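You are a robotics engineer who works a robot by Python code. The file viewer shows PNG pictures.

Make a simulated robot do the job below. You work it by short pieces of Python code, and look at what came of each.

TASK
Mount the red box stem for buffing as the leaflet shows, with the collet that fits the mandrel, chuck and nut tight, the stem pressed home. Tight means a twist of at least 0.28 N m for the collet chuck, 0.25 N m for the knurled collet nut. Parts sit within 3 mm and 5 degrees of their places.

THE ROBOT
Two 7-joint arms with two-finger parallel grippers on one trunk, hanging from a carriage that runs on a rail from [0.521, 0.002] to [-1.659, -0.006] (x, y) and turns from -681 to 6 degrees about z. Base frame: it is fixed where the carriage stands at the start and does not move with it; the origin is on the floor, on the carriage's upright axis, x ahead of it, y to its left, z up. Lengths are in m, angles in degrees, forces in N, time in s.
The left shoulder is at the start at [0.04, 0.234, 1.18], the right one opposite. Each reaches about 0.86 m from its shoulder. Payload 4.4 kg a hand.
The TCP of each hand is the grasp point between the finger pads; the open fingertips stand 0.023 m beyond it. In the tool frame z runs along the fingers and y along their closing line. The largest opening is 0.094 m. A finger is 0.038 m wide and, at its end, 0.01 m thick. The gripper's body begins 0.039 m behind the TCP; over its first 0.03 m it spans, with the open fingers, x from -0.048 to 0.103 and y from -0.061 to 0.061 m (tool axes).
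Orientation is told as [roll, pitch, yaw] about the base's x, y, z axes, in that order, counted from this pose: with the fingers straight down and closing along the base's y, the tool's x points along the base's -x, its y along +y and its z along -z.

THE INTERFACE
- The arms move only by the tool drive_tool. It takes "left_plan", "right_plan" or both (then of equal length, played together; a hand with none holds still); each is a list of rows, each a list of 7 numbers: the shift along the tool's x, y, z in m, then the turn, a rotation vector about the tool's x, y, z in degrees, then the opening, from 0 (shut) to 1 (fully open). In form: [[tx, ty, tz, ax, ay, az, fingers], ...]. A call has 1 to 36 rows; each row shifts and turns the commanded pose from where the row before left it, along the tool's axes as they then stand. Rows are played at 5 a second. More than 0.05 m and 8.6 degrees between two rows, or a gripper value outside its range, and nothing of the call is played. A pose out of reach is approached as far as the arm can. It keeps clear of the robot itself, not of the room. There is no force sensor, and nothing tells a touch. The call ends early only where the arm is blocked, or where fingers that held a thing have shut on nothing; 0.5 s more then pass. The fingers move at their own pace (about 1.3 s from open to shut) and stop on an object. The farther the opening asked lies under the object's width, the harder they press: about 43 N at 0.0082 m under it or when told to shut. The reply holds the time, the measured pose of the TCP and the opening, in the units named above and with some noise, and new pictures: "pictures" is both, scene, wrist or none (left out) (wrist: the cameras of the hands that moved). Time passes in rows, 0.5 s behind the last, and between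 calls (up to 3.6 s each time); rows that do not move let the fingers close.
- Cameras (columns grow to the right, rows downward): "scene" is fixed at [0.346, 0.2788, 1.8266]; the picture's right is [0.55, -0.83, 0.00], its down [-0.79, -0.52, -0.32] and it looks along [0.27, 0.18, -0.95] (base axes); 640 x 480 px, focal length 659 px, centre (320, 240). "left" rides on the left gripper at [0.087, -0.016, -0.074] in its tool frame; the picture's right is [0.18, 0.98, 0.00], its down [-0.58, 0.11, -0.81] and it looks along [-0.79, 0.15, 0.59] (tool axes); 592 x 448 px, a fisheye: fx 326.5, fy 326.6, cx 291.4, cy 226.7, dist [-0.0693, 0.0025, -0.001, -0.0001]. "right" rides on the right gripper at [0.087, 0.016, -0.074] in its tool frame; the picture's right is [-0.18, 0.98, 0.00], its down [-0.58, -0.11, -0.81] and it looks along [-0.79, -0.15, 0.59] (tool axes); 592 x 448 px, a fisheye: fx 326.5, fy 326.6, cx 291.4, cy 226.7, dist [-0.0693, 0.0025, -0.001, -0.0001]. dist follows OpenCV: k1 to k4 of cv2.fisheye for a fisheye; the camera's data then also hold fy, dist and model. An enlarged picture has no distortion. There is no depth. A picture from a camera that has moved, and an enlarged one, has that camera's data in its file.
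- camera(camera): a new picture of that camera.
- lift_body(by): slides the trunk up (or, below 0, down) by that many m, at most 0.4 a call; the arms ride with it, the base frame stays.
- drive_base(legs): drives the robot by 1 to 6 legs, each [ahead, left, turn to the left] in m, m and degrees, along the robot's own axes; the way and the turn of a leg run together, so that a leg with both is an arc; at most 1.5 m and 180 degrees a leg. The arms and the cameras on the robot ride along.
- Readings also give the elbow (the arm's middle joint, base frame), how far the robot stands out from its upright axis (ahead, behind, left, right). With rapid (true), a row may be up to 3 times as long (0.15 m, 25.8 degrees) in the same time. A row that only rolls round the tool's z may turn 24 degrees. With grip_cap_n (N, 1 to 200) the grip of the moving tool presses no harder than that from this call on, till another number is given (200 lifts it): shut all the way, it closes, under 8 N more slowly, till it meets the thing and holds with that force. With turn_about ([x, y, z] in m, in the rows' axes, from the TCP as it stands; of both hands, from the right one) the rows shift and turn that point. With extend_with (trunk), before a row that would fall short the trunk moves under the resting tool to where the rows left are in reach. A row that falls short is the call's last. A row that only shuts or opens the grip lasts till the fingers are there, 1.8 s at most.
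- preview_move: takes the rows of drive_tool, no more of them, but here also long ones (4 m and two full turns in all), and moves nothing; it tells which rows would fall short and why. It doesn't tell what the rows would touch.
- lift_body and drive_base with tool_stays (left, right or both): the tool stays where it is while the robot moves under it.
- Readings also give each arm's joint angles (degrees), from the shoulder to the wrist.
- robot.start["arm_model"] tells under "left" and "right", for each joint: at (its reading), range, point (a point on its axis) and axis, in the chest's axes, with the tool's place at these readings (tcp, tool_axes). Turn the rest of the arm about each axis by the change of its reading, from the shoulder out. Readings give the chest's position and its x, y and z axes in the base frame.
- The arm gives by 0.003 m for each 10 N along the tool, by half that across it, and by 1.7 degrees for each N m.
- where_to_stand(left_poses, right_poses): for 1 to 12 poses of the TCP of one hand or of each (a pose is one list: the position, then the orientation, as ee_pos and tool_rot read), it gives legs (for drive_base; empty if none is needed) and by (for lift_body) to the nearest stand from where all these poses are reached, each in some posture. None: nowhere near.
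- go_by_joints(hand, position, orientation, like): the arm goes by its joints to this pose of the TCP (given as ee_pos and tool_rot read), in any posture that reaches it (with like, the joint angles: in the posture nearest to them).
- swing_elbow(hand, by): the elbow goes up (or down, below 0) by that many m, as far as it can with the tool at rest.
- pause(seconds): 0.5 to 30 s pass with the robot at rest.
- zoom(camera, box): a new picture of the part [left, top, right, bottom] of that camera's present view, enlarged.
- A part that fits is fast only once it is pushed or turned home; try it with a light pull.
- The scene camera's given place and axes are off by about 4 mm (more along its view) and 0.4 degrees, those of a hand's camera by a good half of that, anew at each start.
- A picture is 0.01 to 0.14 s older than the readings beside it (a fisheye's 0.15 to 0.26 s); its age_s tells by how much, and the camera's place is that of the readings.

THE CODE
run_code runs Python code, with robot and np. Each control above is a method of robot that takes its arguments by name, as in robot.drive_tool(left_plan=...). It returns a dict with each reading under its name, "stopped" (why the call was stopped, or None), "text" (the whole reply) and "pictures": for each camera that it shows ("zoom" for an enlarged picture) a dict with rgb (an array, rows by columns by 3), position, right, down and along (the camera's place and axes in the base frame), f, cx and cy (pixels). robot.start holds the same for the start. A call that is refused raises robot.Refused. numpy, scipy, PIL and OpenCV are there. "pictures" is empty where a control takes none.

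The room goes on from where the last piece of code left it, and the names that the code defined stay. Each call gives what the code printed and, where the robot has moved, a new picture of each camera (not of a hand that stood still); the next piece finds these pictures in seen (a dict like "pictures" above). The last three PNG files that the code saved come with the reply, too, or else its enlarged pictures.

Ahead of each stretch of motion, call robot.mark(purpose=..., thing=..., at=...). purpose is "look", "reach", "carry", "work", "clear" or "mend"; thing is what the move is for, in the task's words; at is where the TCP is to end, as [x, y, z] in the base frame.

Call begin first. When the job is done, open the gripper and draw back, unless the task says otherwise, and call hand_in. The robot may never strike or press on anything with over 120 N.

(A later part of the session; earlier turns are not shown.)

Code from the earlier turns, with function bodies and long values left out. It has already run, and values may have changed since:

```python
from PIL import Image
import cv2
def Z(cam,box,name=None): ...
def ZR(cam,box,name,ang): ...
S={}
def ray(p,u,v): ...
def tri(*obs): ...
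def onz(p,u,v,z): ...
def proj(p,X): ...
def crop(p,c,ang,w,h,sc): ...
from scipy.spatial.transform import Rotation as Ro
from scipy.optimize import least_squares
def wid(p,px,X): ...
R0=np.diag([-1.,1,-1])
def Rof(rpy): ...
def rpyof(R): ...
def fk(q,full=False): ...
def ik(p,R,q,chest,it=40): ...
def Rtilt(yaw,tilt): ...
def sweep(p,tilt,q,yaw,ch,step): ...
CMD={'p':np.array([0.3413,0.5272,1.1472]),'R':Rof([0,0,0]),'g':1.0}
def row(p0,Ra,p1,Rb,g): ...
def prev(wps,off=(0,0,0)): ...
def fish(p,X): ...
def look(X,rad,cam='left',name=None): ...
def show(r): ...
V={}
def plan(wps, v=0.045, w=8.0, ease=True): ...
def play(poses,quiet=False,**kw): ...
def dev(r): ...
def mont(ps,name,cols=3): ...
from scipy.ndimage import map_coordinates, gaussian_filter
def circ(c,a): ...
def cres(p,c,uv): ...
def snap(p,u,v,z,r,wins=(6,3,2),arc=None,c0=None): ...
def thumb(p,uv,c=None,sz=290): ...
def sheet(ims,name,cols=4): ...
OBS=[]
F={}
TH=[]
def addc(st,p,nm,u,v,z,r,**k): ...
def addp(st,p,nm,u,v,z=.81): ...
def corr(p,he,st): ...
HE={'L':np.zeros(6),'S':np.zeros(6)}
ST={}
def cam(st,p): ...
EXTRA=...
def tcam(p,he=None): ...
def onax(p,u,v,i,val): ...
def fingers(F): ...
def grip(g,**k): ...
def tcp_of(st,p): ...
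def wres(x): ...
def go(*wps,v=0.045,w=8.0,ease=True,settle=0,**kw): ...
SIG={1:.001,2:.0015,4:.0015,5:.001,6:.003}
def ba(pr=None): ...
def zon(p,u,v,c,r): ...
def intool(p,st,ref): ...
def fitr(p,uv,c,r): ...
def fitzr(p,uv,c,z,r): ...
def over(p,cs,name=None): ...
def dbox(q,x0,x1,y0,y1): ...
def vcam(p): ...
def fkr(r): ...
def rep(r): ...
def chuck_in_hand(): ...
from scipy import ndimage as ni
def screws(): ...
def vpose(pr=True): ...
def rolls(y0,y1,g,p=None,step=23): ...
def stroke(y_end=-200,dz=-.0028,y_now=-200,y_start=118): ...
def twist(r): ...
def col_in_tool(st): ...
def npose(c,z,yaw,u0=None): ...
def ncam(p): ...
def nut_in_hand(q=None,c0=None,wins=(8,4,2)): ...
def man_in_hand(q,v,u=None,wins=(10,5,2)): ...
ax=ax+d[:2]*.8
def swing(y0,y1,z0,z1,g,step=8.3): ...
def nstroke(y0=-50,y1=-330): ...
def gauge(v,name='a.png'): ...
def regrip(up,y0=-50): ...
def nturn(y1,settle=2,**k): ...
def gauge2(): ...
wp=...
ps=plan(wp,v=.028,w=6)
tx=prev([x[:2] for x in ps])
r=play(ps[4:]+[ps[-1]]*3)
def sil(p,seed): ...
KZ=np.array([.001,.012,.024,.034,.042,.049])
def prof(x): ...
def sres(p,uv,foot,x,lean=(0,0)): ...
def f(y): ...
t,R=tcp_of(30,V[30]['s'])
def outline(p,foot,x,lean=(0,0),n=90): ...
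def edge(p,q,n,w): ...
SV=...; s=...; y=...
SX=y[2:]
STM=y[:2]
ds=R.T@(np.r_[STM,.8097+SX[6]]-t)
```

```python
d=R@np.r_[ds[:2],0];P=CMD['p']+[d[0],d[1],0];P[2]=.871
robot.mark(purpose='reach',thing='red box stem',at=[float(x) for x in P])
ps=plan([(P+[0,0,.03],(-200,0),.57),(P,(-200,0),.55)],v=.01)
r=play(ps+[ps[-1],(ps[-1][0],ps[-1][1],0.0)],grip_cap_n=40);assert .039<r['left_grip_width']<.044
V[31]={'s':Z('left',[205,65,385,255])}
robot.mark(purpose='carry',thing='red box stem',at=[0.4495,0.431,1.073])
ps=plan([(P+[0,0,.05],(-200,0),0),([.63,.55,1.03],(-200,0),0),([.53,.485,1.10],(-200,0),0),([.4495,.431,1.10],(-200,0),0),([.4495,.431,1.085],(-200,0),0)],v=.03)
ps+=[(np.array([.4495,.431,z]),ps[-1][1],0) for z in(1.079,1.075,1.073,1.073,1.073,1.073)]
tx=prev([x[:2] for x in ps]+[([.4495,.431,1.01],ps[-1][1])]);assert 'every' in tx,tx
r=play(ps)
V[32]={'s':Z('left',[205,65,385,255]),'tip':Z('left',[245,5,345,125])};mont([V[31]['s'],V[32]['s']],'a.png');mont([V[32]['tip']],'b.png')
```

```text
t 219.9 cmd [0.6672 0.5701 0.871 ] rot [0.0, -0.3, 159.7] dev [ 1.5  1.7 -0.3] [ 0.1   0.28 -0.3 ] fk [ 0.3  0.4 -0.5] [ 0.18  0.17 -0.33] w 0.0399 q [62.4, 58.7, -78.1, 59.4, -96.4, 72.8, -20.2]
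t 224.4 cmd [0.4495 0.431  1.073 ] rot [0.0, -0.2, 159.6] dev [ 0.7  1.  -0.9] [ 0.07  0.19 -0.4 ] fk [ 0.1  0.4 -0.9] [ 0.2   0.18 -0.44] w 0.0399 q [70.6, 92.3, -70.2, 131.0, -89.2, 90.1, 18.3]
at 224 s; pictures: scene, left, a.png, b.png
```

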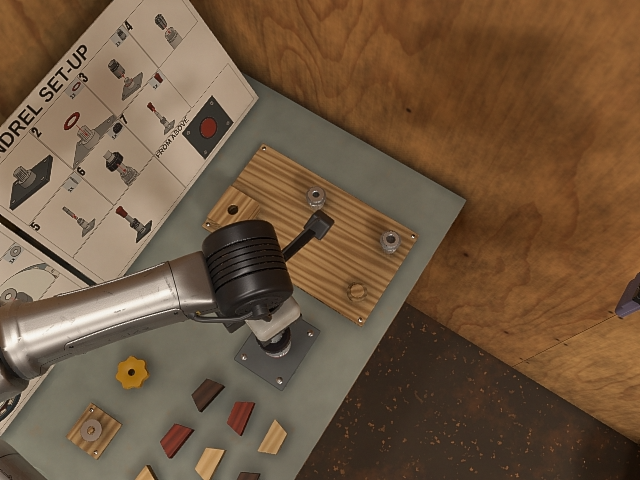

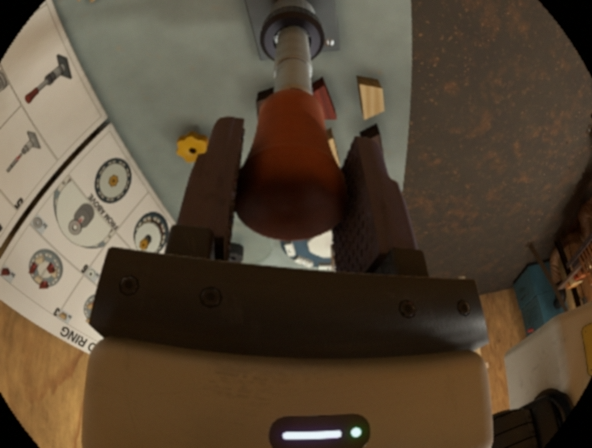

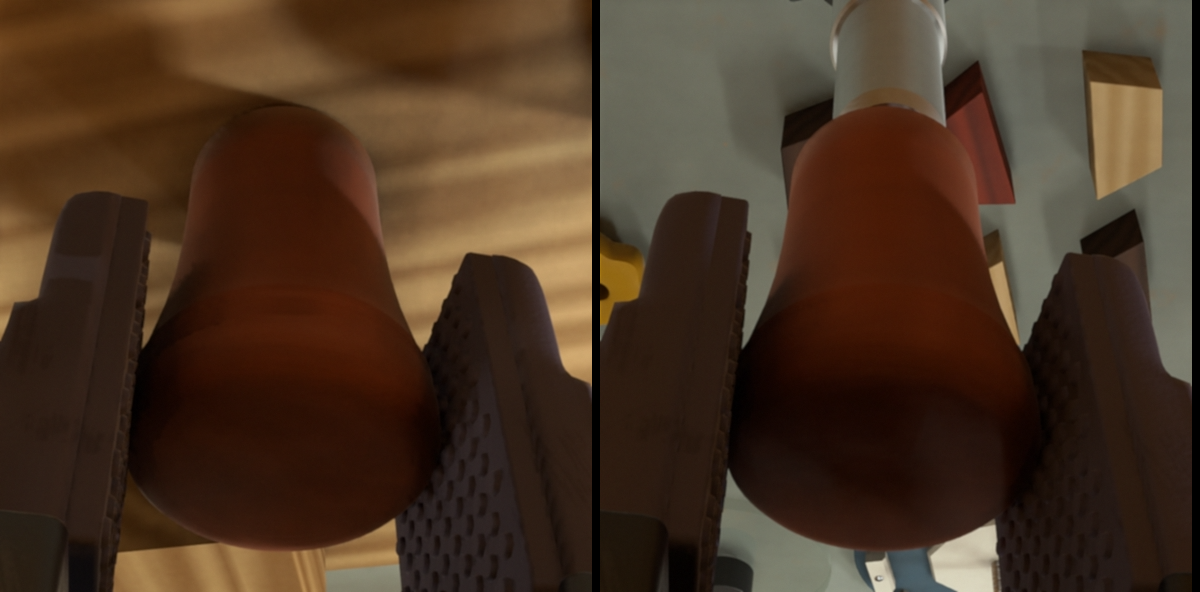

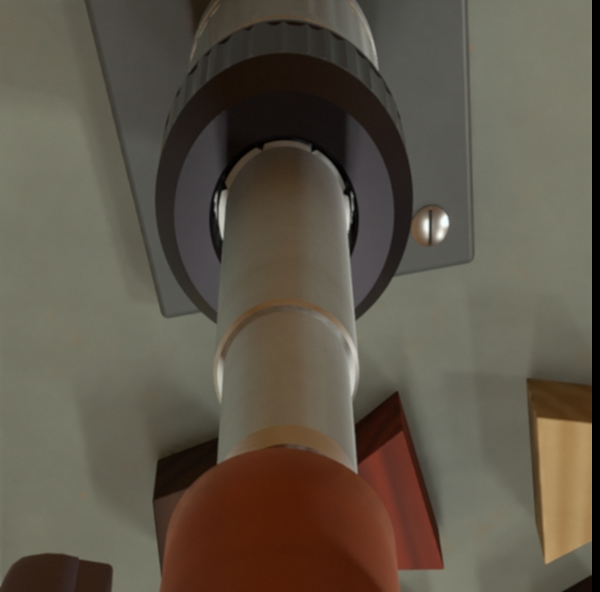

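```python
def stem_in_hand(q,y0=(0,0,-.061,0,0),ws=(8,4,3)):
    p=vcam(q);y=np.array(y0,float)
    for w in ws:
        uv=edge(p,*outline(p,y[:3],SX,y[3:]),w);s=least_squares(lambda y:np.r_[sres(p,uv,y[:3],SX,y[3:])*1e3,y[3:]/.05],y,loss='cauchy',f_scale=.15,x_scale=[1e-3]*3+[.02]*2);y=s.x
    print('stem foot in tool',(R0@y[:3]).round(4),'lean',np.degrees(y[3:]).round(1),len(uv),np.median(np.abs(s.fun)).round(2));return y
y31=stem_in_hand(V[31]['s']);y32=stem_in_hand(V[32]['s'])
SIG[32]=.0009
addc(32,V[32]['tip'],'nutf2',284,207,.906,.0211,wins=(6,3,2),arc=[(-130,90)]);addc('S',S['c30'],'nutf2',347,251,.906,.0211,wins=(4,2));addp(32,V[32]['tip'],'p3',431,228)
F['man2']=F['man2'];OBS.append((32,V[32]['tip'],'man2',np.array([(273,447.3),(280,445.5),(288,444.8),(298,446),(308,449)])))
ba(['man2','nutf2','col'])
t,R=tcp_of(32,V[32]['s']);dm=R.T@(F['man2'][:3]-t);print(t.round(4),rpyof(R).round(2),'tenon top in tool',dm.round(4))
p=cam(32,V[32]['tip']);c=F['man2'];mont([over(p,[c,[c[0],c[1],c[2]-.036,.0101],[c[0],c[1],c[2]-.003,.0101],F['nutf2']])],'a.png');TH.clear()
```

```text
stem foot in tool [-0.0017  0.0002  0.0611] lean [ 0.4 -0. ] 78 0.09
stem foot in tool [-0.0019  0.0003  0.0613] lean [0.2 0.1] 79 0.08
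32 nutf2 44 [0.4486 0.4327 0.906  0.0212]
S nutf2 49 [0.4539 0.4296 0.906  0.021 ]
HE [-0.5 -0.1  0.2] [0.17 0.24 0.01] sd [0.3 0.3 0.5] [0.07 0.09 0.08] cost 84.6 last stop [ 0.2 -0.5 -0.1] [ 0.02  0.12 -0.01]
col [0.4494 0.4315 0.9054 0.0127] [0.3 0.3 0.6 0. ] [(18, 0.2), ('S', 0.4), (21, 0.3)]
man2 [0.4498 0.4314 1.0028 0.0088] [0.3 0.4 0.8 0. ] [('S', 0.2), (32, 0.4)]
nutf2 [0.4495 0.4317 0.9072 0.0211] [0.3 0.3 0.8 0.1] [(32, 0.2), ('S', 0.1)]
[0.4499 0.4323 1.0717] [ -0.08  -0.22 159.64] tenon top in tool [0.0005 0.0009 0.0689]
at 224 s; pictures: a.png
```

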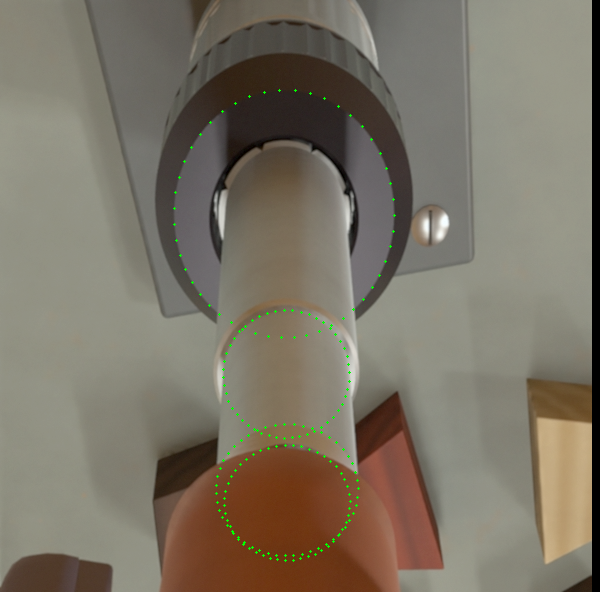

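```python
foot=R0@y32[:3];d=R@np.r_[(dm-foot)[:2],0];P=CMD['p']+[d[0],d[1],-.0055]
r=go((P,(-200,0),0),v=.003,ease=False,settle=3)
def pose_by_nut(name='a.png'):
    q=Z('left',[235,5,355,135]);p=corr(q,HE['L'],np.zeros(6));best=None
    for dx in(0,-.0012,.0012):
        uv,c=snap(p,0,0,0,0,c0=F['nutf2']+[dx,0,0,0],wins=(9,4,2),arc=[(-130,90)])
        if abs(c[3]-.0211)<.0005 and(best is None or len(uv)>len(best)): best=uv
    s=least_squares(lambda x:np.r_[x/np.r_[[.0009]*3,[np.radians(.08)]*3],cres(corr(q,HE['L'],x),F['nutf2'],best)/1.0],np.zeros(6),x_scale=1e-3,loss='soft_l1');ST['v']=s.x
    t,R=tcp_of('v',q);dm=R.T@(F['man2'][:3]-t);print('tcp',t.round(4),len(best),'tenon top in tool',dm.round(4))
    c=F['man2'];mont([over(cam('v',q),[[c[0],c[1],c[2]-.036,.0101],F['nutf2']])],name);return t,R,dm
t,R,dm=pose_by_nut()
```

```text
t 225.7 cmd [0.4515 0.4295 1.0675] rot [0.0, -0.3, 159.6] dev [-0.1  1.9  0.4] [ 0.1   0.28 -0.4 ] fk [ 0.   0.8 -1. ] [ 0.16  0.19 -0.32] w 0.0399 q [70.0, 91.9, -70.6, 130.8, -89.9, 89.4, 18.6]
tcp [0.4522 0.431  1.0663] 41 tenon top in tool [-0.002   0.0006  0.0636]
at 226 s; pictures: scene, left, a.png
```

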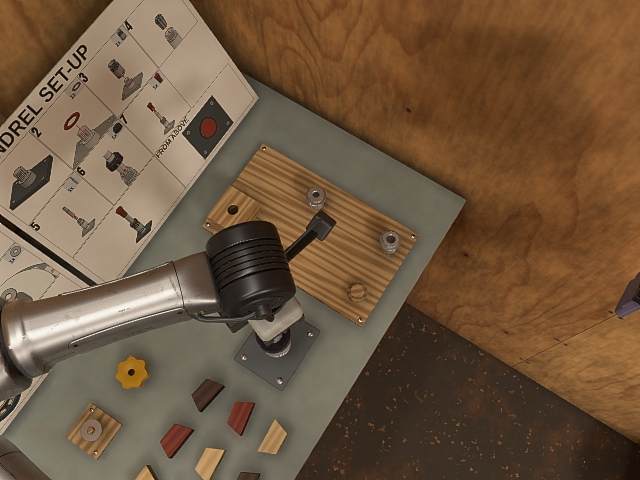

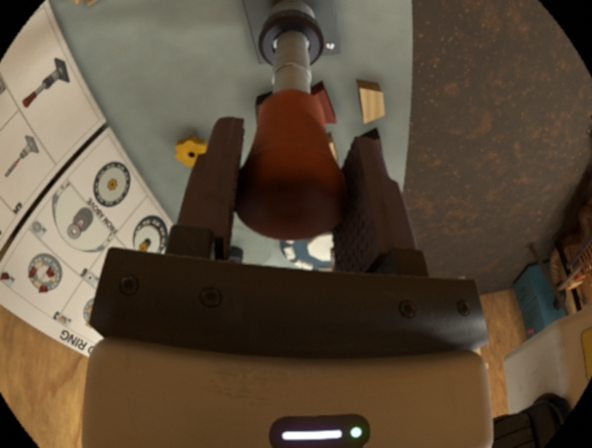

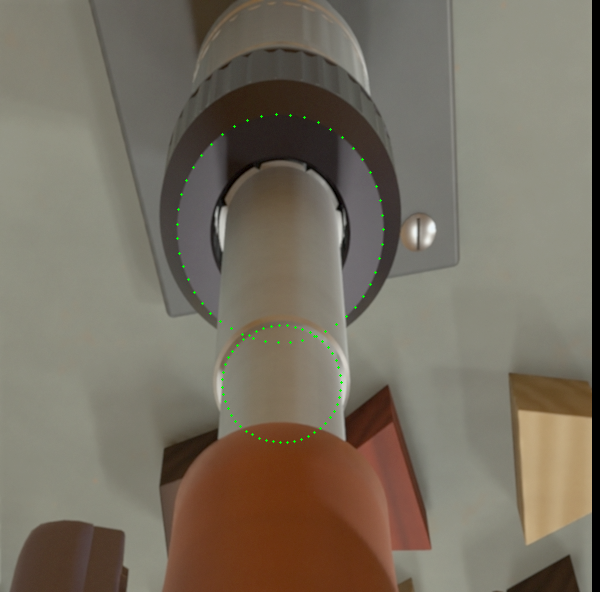

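```python
XY=CMD['p'][:2]+[-.0001,-.0002]
robot.mark(purpose='work',thing='red box stem',at=[float(XY[0]),float(XY[1]),1.029])
r=go(([*XY,1.055],(-200,0),0),v=.0027,ease=False)
if dev(r)[0][2]<4:
    r=go(([*XY,1.031],(-200,0),0),v=.004,ease=False,settle=3)
t,R,dm=pose_by_nut();y=stem_in_hand(Z('left',[205,65,385,255]),y32);print('depth',(-y[2]-dm[2]).round(4))
```

```text
t 227.0 cmd [0.4514 0.4293 1.055 ] rot [0.0, -0.3, 159.6] dev [ 0.9  0.7 -1. ] [ 0.1   0.28 -0.4 ] fk [ 0.7 -0.  -1.2] [ 0.27  0.2  -0.44] w 0.0399 q [68.7, 91.6, -71.7, 130.8, -91.6, 87.7, 18.8]
t 229.1 cmd [0.4514 0.4293 1.031 ] rot [0.0, -0.3, 159.6] dev [ 0.7  1.6 -0.6] [ 0.1   0.28 -0.4 ] fk [-0.   0.8 -0.1] [ 0.22  0.2  -0.33] w 0.0399 q [66.2, 91.5, -73.6, 130.5, -94.4, 84.3, 18.9]
tcp [0.4518 0.4305 1.0306] 43 tenon top in tool [-0.0021 -0.0001  0.0279]
stem foot in tool [-0.0019  0.0003  0.0613] lean [ 0.3 -0.1] 75 0.08
depth 0.0334
at 229 s; pictures: scene, left, a.png
```

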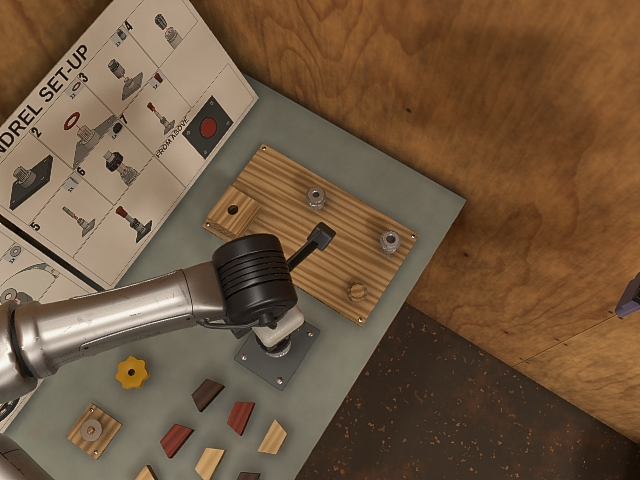

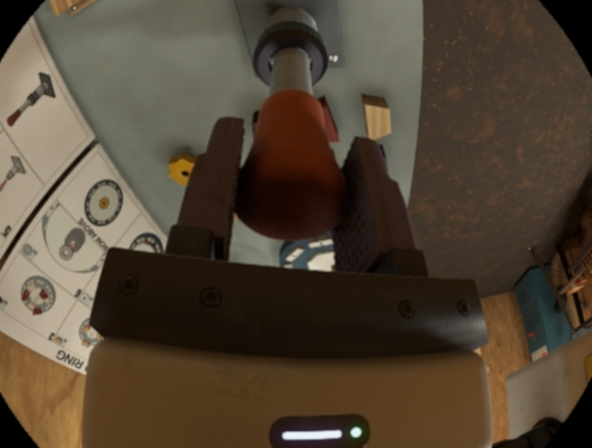

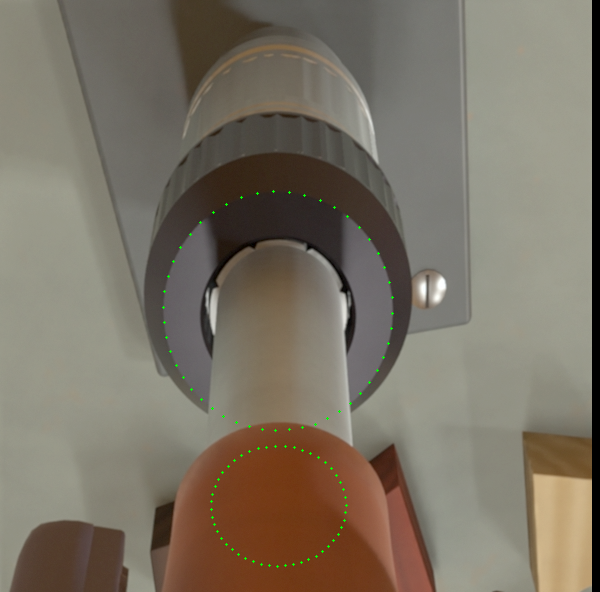

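```python
def press(z):
    global y
    r=go(([*XY,z],(-200,0),0),v=.003,ease=False,settle=2)
    t,R,dm=pose_by_nut();y=stem_in_hand(Z('left',[205,65,385,255]),y,ws=(12,6,3));print('depth',(-y[2]-dm[2]).round(4),'force about',round((t[2]-z+.0008)/.0003),'N');return r
robot.mark(purpose='work',thing='red box stem',at=[float(XY[0]),float(XY[1]),1.027])
r=press(1.024)
if not r['stopped']: r=press(1.016)
```

```text
t 230.2 cmd [0.4514 0.4293 1.024 ] rot [-0.1, -0.2, 159.6] dev [1.9 1.2 4.4] [ 0.16  0.15 -0.4 ] fk [1.  0.8 4.4] [ 0.23  0.13 -0.36] w 0.0399 q [65.8, 91.3, -73.7, 130.4, -94.8, 83.9, 19.0]
tcp [0.4528 0.4308 1.0284] 44 tenon top in tool [-0.0029  0.0006  0.0257]
stem foot in tool [-0.0024  0.0003  0.0613] lean [ 0.2 -0.4] 81 0.1
depth 0.0356 force about 17 N
t 231.3 cmd [0.4514 0.4293 1.016 ] rot [-0.4, 0.3, 159.7] dev [ 2.6  2.3 12.2] [ 0.27 -0.42 -0.3 ] fk [ 3.2  2.1 11.8] [ 0.3  -0.34 -0.31] w 0.0399 q [65.6, 91.4, -73.7, 130.4, -95.2, 83.4, 19.0]
tcp [0.4541 0.4316 1.0278] 42 tenon top in tool [-0.004   0.0018  0.025 ]
stem foot in tool [-0.0031  0.0009  0.0603] lean [ 1.1 -1.4] 78 0.08
depth 0.0353 force about 42 N
at 231 s; pictures: scene, left, a.png
```

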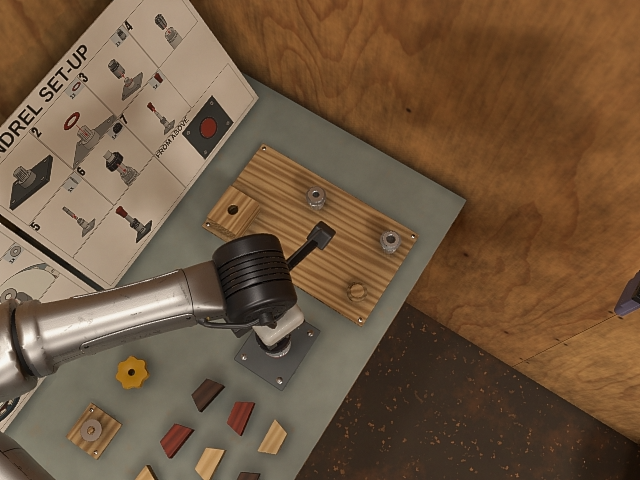

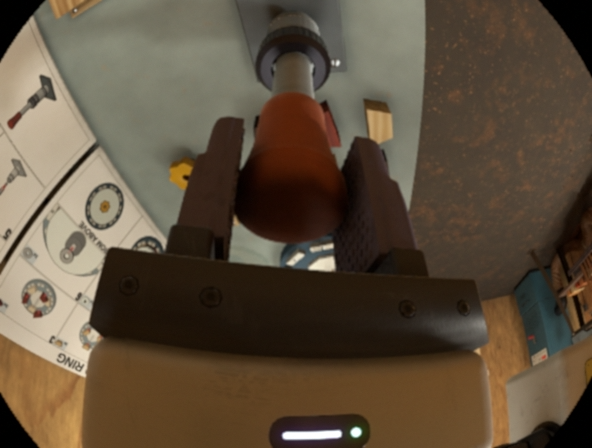

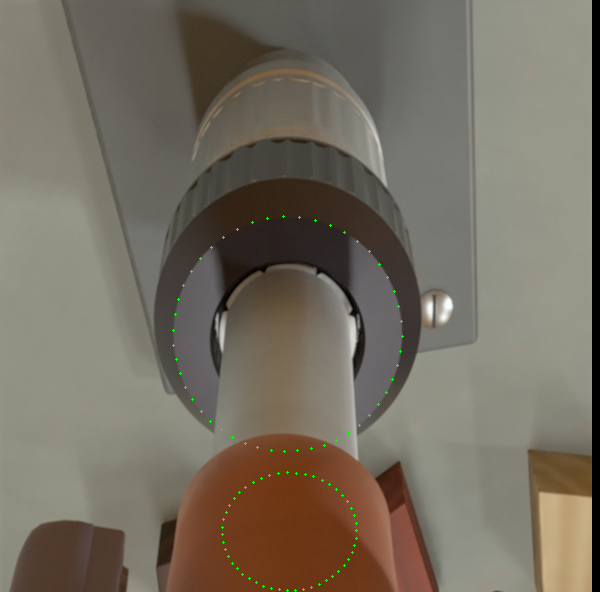

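```python
robot.mark(purpose='work',thing='red box stem',at=[float(XY[0]),float(XY[1]),1.0305])
r=press(1.0305)
```

```text
t 232.8 cmd [0.4514 0.4293 1.0305] rot [-0.7, -0.2, 159.5] dev [ 3.   2.2 -0.9] [ 0.73 -0.05 -0.5 ] fk [ 1.3  1.3 -1.4] [ 0.61 -0.14 -0.41] w 0.0399 q [65.6, 91.4, -73.4, 130.5, -95.2, 84.0, 19.0]
tcp [0.4528 0.4315 1.0285] 44 tenon top in tool [-0.0028  0.0015  0.0257]
stem foot in tool [-0.0025  0.001   0.0603] lean [ 0.9 -0.4] 79 0.09
depth 0.0346 force about -4 N
at 233 s; pictures: scene, a.png
```

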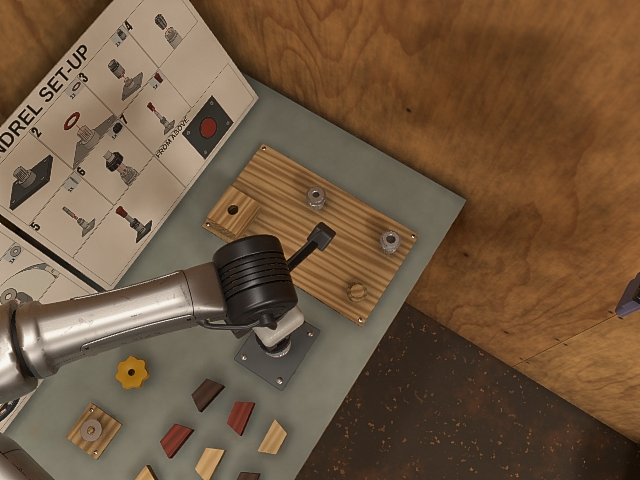

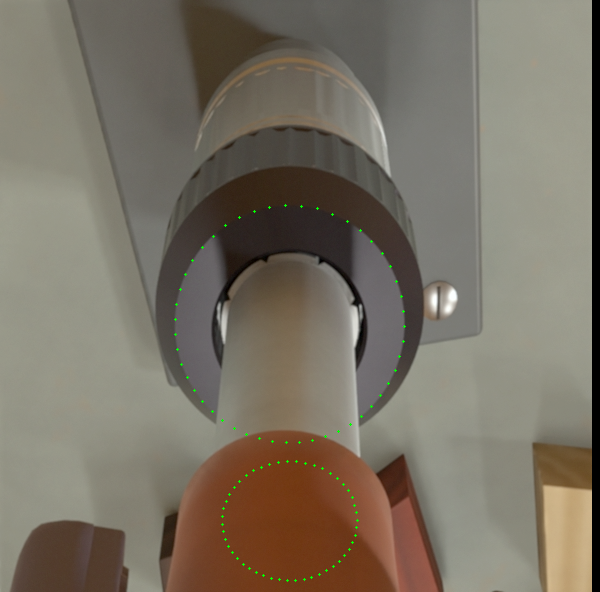

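```python
r=press(1.0325)
```

```text
t 233.5 cmd [0.4514 0.4293 1.0325] rot [-0.5, 0.0, 159.6] dev [ 1.4  2.8 -1.1] [ 0.47 -0.17 -0.4 ] fk [ 1.6  1.5 -1.3] [ 0.51 -0.05 -0.37] w 0.0399 q [65.7, 91.4, -73.1, 130.4, -94.8, 84.3, 18.9]
tcp [0.453  0.4319 1.0308] 44 tenon top in tool [-0.0028  0.0018  0.028 ]
stem foot in tool [-0.0025  0.001   0.0602] lean [ 1.1 -0.7] 82 0.09
depth 0.0322 force about -3 N
at 234 s; pictures: scene, a.png
```

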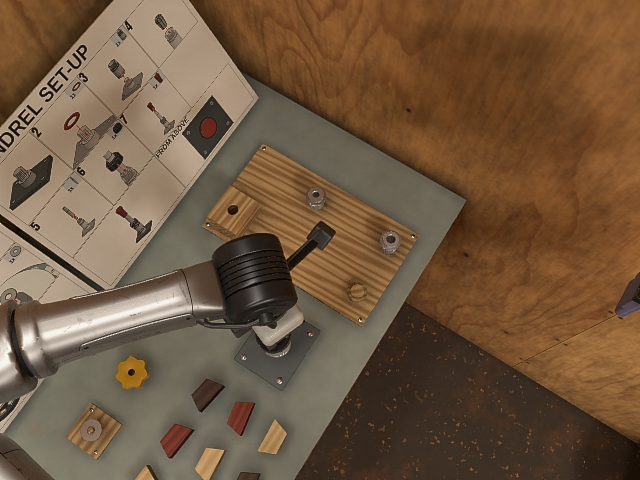

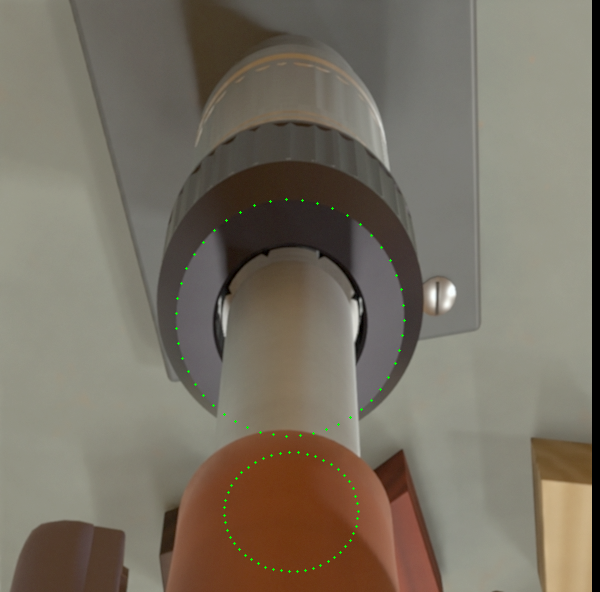

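```python
import glob,os
q=Z('left',[263,35,320,92]);
def enh(im,lo=20,hi=170): return (np.clip((im.astype(float)-lo)/(hi-lo),0,1)*255).astype(np.uint8)
fs=sorted(glob.glob('*_zoom.png'),key=lambda s:int(s.split('_')[0]));print(fs[-12:])
ims=[enh(crop(np.array(Image.open(f_).convert('RGB')),(288,290),0,400,400,2.6),60,150) for f_ in(fs[-11],fs[-9],fs[-7],fs[-5],fs[-3])]
sheet(ims,'a.png',3);mont([enh(q['rgb'],50,150)],'b.png')
S['c33']=look([.4493,.4314,.92],.04,'scene','c.png')
```

```text
[]
Traceback (most recent call last):
  File "code85", line 6, in <module>
    ims=[enh(crop(np.array(Image.open(f_).convert('RGB')),(288,290),0,400,400,2.6),60,150) for f_ in(fs[-11],fs[-9],fs[-7],fs[-5],fs[-3])]
                                                                                                     ~~^^^^^
IndexError: list index out of range
at 234 s; pictures: 512_zoom.png
```

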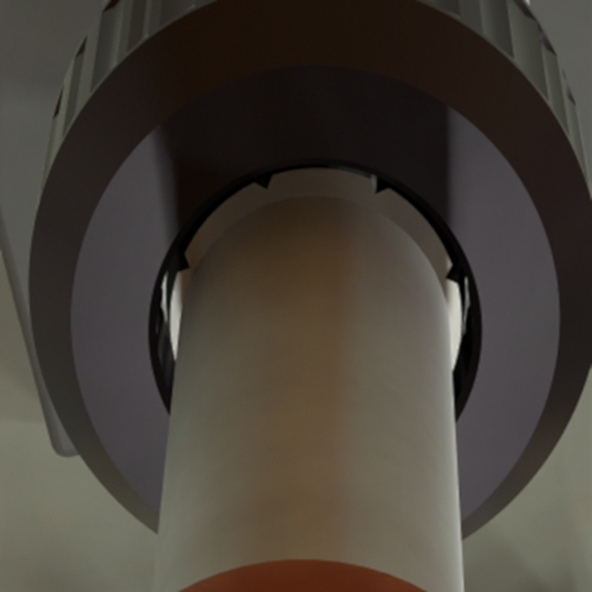

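```python
XY=XY+[-.001,-.0012]
robot.mark(purpose='work',thing='red box stem',at=[float(XY[0]),float(XY[1]),1.0277])
r=press(1.023)
q2=Z('left',[263,35,320,92]);mont([enh(q['rgb'],20,140),enh(q2['rgb'],20,140)],'a.png')
```

```text
t 234.8 cmd [0.4504 0.4281 1.023 ] rot [-1.0, -0.1, 159.7] dev [1.8 2.9 3.9] [ 0.97 -0.25 -0.3 ] fk [2.5 3.5 5.8] [ 0.92 -0.26 -0.26] w 0.0399 q [65.2, 91.4, -73.3, 130.9, -95.7, 83.9, 19.6]
tcp [0.452  0.4309 1.0277] 43 tenon top in tool [-0.0022  0.0007  0.025 ]
stem foot in tool [-0.0023  0.0009  0.0603] lean [ 1.  -0.4] 80 0.08
depth 0.0353 force about 18 N
at 235 s; pictures: scene, left, a.png
```

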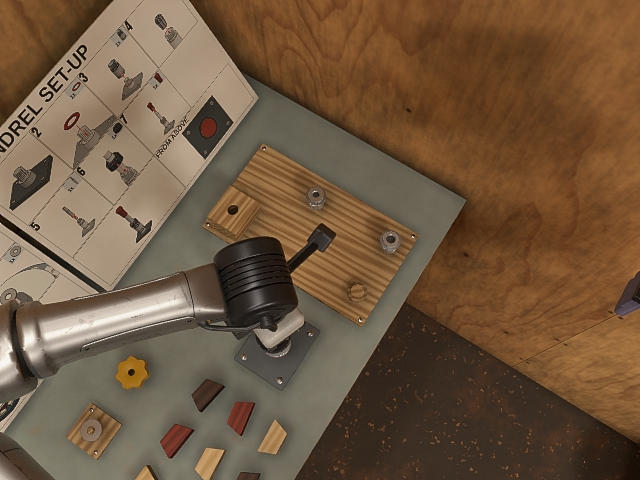

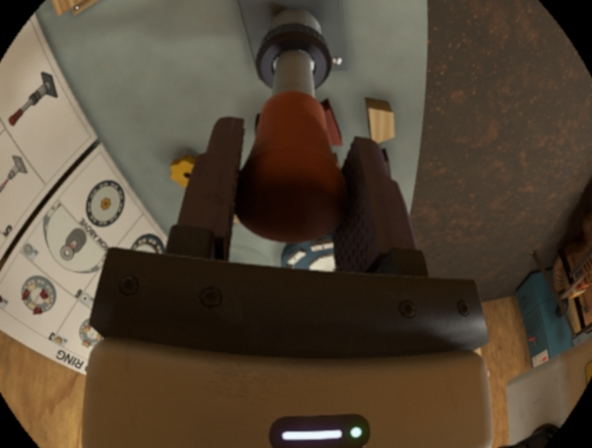

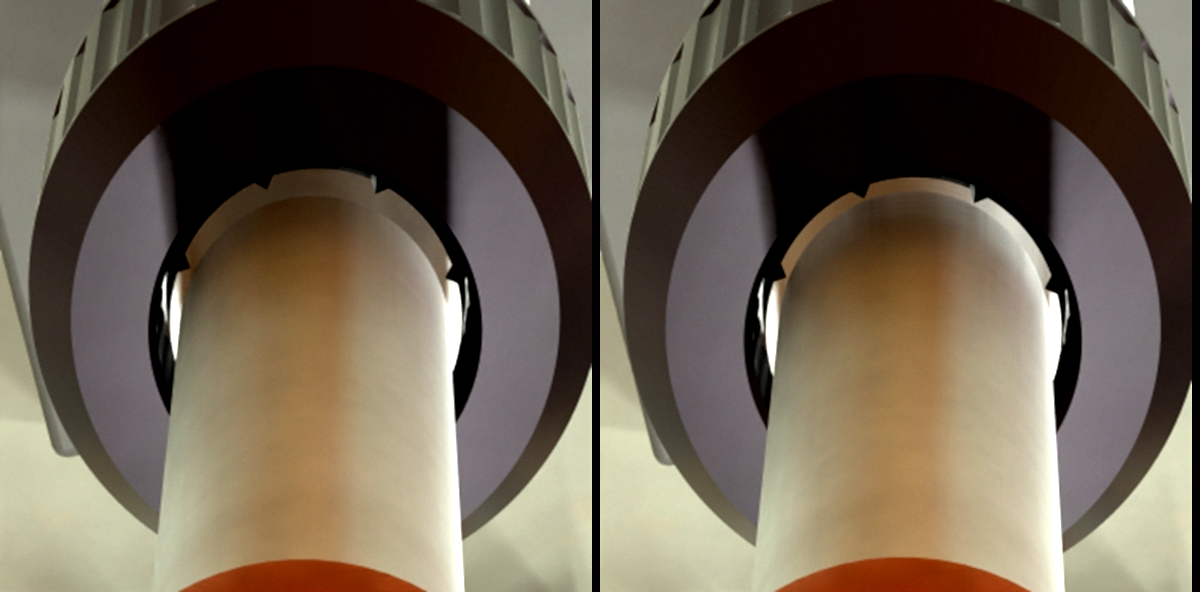

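```python
robot.mark(purpose='clear',thing='red box stem',at=[0.58,0.41,1.11])
P=np.array([XY[0]+.0008,XY[1]+.001,1.0265]);r=play([(P,CMD['R'],0),(P,CMD['R'],.8)])
r=go((P+[0,0,.045],(-200,0),.9),([.48,.425,1.11],(-200,0),1),([.58,.41,1.11],(-200,0),1),v=.028,settle=2)
V[40]={'a':look([.4495,.4315,.93],.12,name='a.png')};S['end']=look([.4495,.4315,.94],.07,'scene')
t,R=vpose();pe=cam('v',V[40]['a']);ps_=cam('S',S['end'])
yy=np.array([.4498,.4314,.9675,0,0])
for w in(8,4,3):
    U=[(p,edge(p,*outline(p,yy[:3],SX,yy[3:]),w)) for p in(pe,ps_)]
    s=least_squares(lambda y:np.concatenate([sres(p,uv,y[:3],SX,y[3:])*1e3 for p,uv in U]+[y[3:]/.05]),yy,loss='cauchy',f_scale=.2,x_scale=[1e-3]*3+[.02]*2);yy=s.x
print('stem foot',yy[:3].round(4),'lean',np.degrees(yy[3:]).round(1),'tenon shoulder',F['man2'][2]-.0358,'axis',F['spt'][:2])
mont([S['end']],'b.png')
a=robot.start['pictures']['scene']['rgb'];b=robot.camera(camera='scene')['pictures']['scene']['rgb'];mont([a,b],'c.png')
```

```text
t 235.9 cmd [0.4512 0.4291 1.0265] rot [-0.2, 0.0, 159.7] dev [ 1.   0.8 -0.9] [ 0.19 -0.07 -0.3 ] fk [ 0.4  0.8 -2.2] [ 0.22 -0.04 -0.32] w 0.0746 q [65.0, 91.4, -73.5, 130.6, -95.3, 83.3, 19.2]
t 238.2 cmd [0.58 0.41 1.11] rot [-0.1, -0.1, 159.7] dev [0.  0.1 0.1] [ 0.13  0.06 -0.3 ] fk [1.4 2.  0. ] [ 0.1  -0.07 -0.25] w 0.0919 q [79.0, 71.2, -69.7, 109.4, -90.2, 100.5, 17.2]
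vision tcp [0.5817 0.4115 1.1105] [  0.11  -0.06 159.74] dev [1.7 1.5 0.5] ['p1', 'p2', 'p3'] 12.6
stem foot [0.4494 0.4316 0.9681] lean [0.3 0.1] tenon shoulder 0.9669666644039736 axis [0.44952028 0.4315311 ]
at 238 s; pictures: scene, left, a.png, b.png, c.png
```

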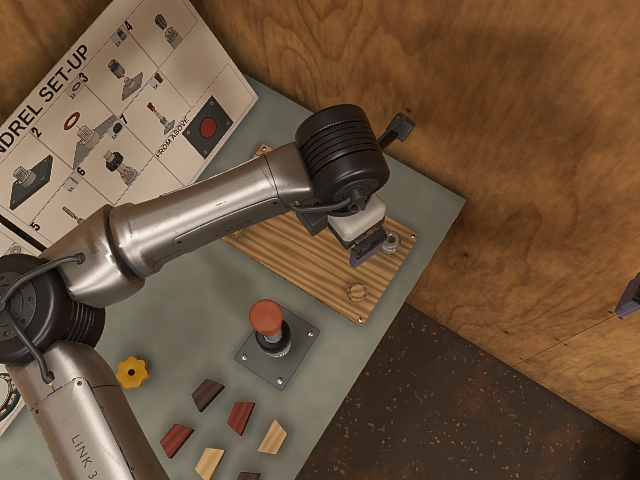

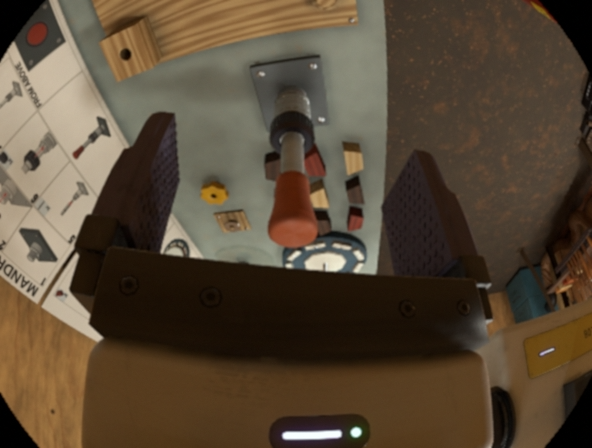

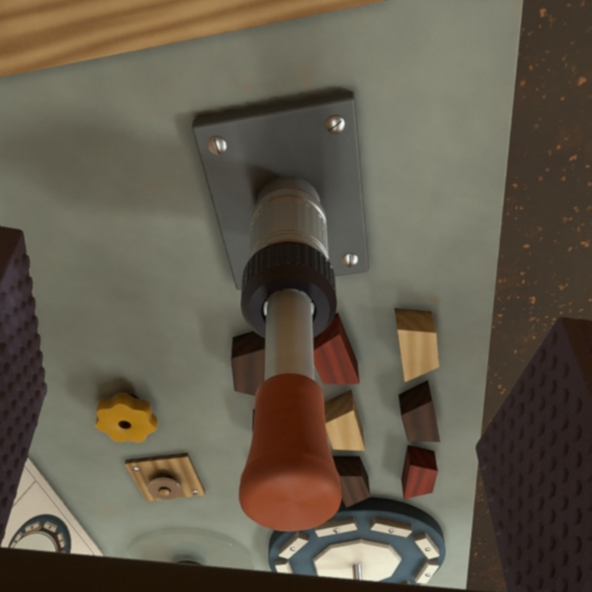

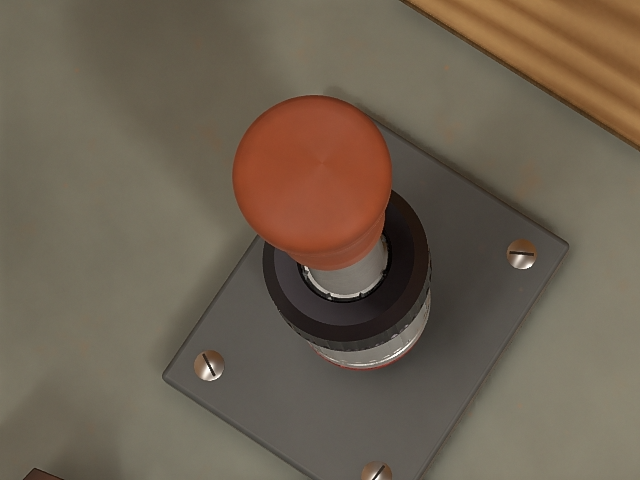

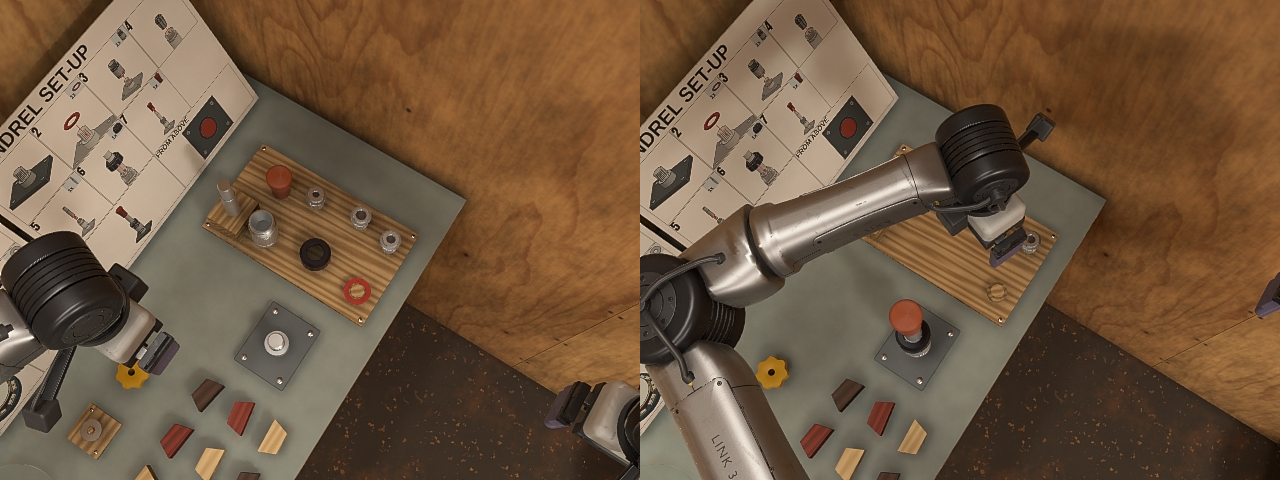

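Request:
hand_in()

```text
Handed in.
```

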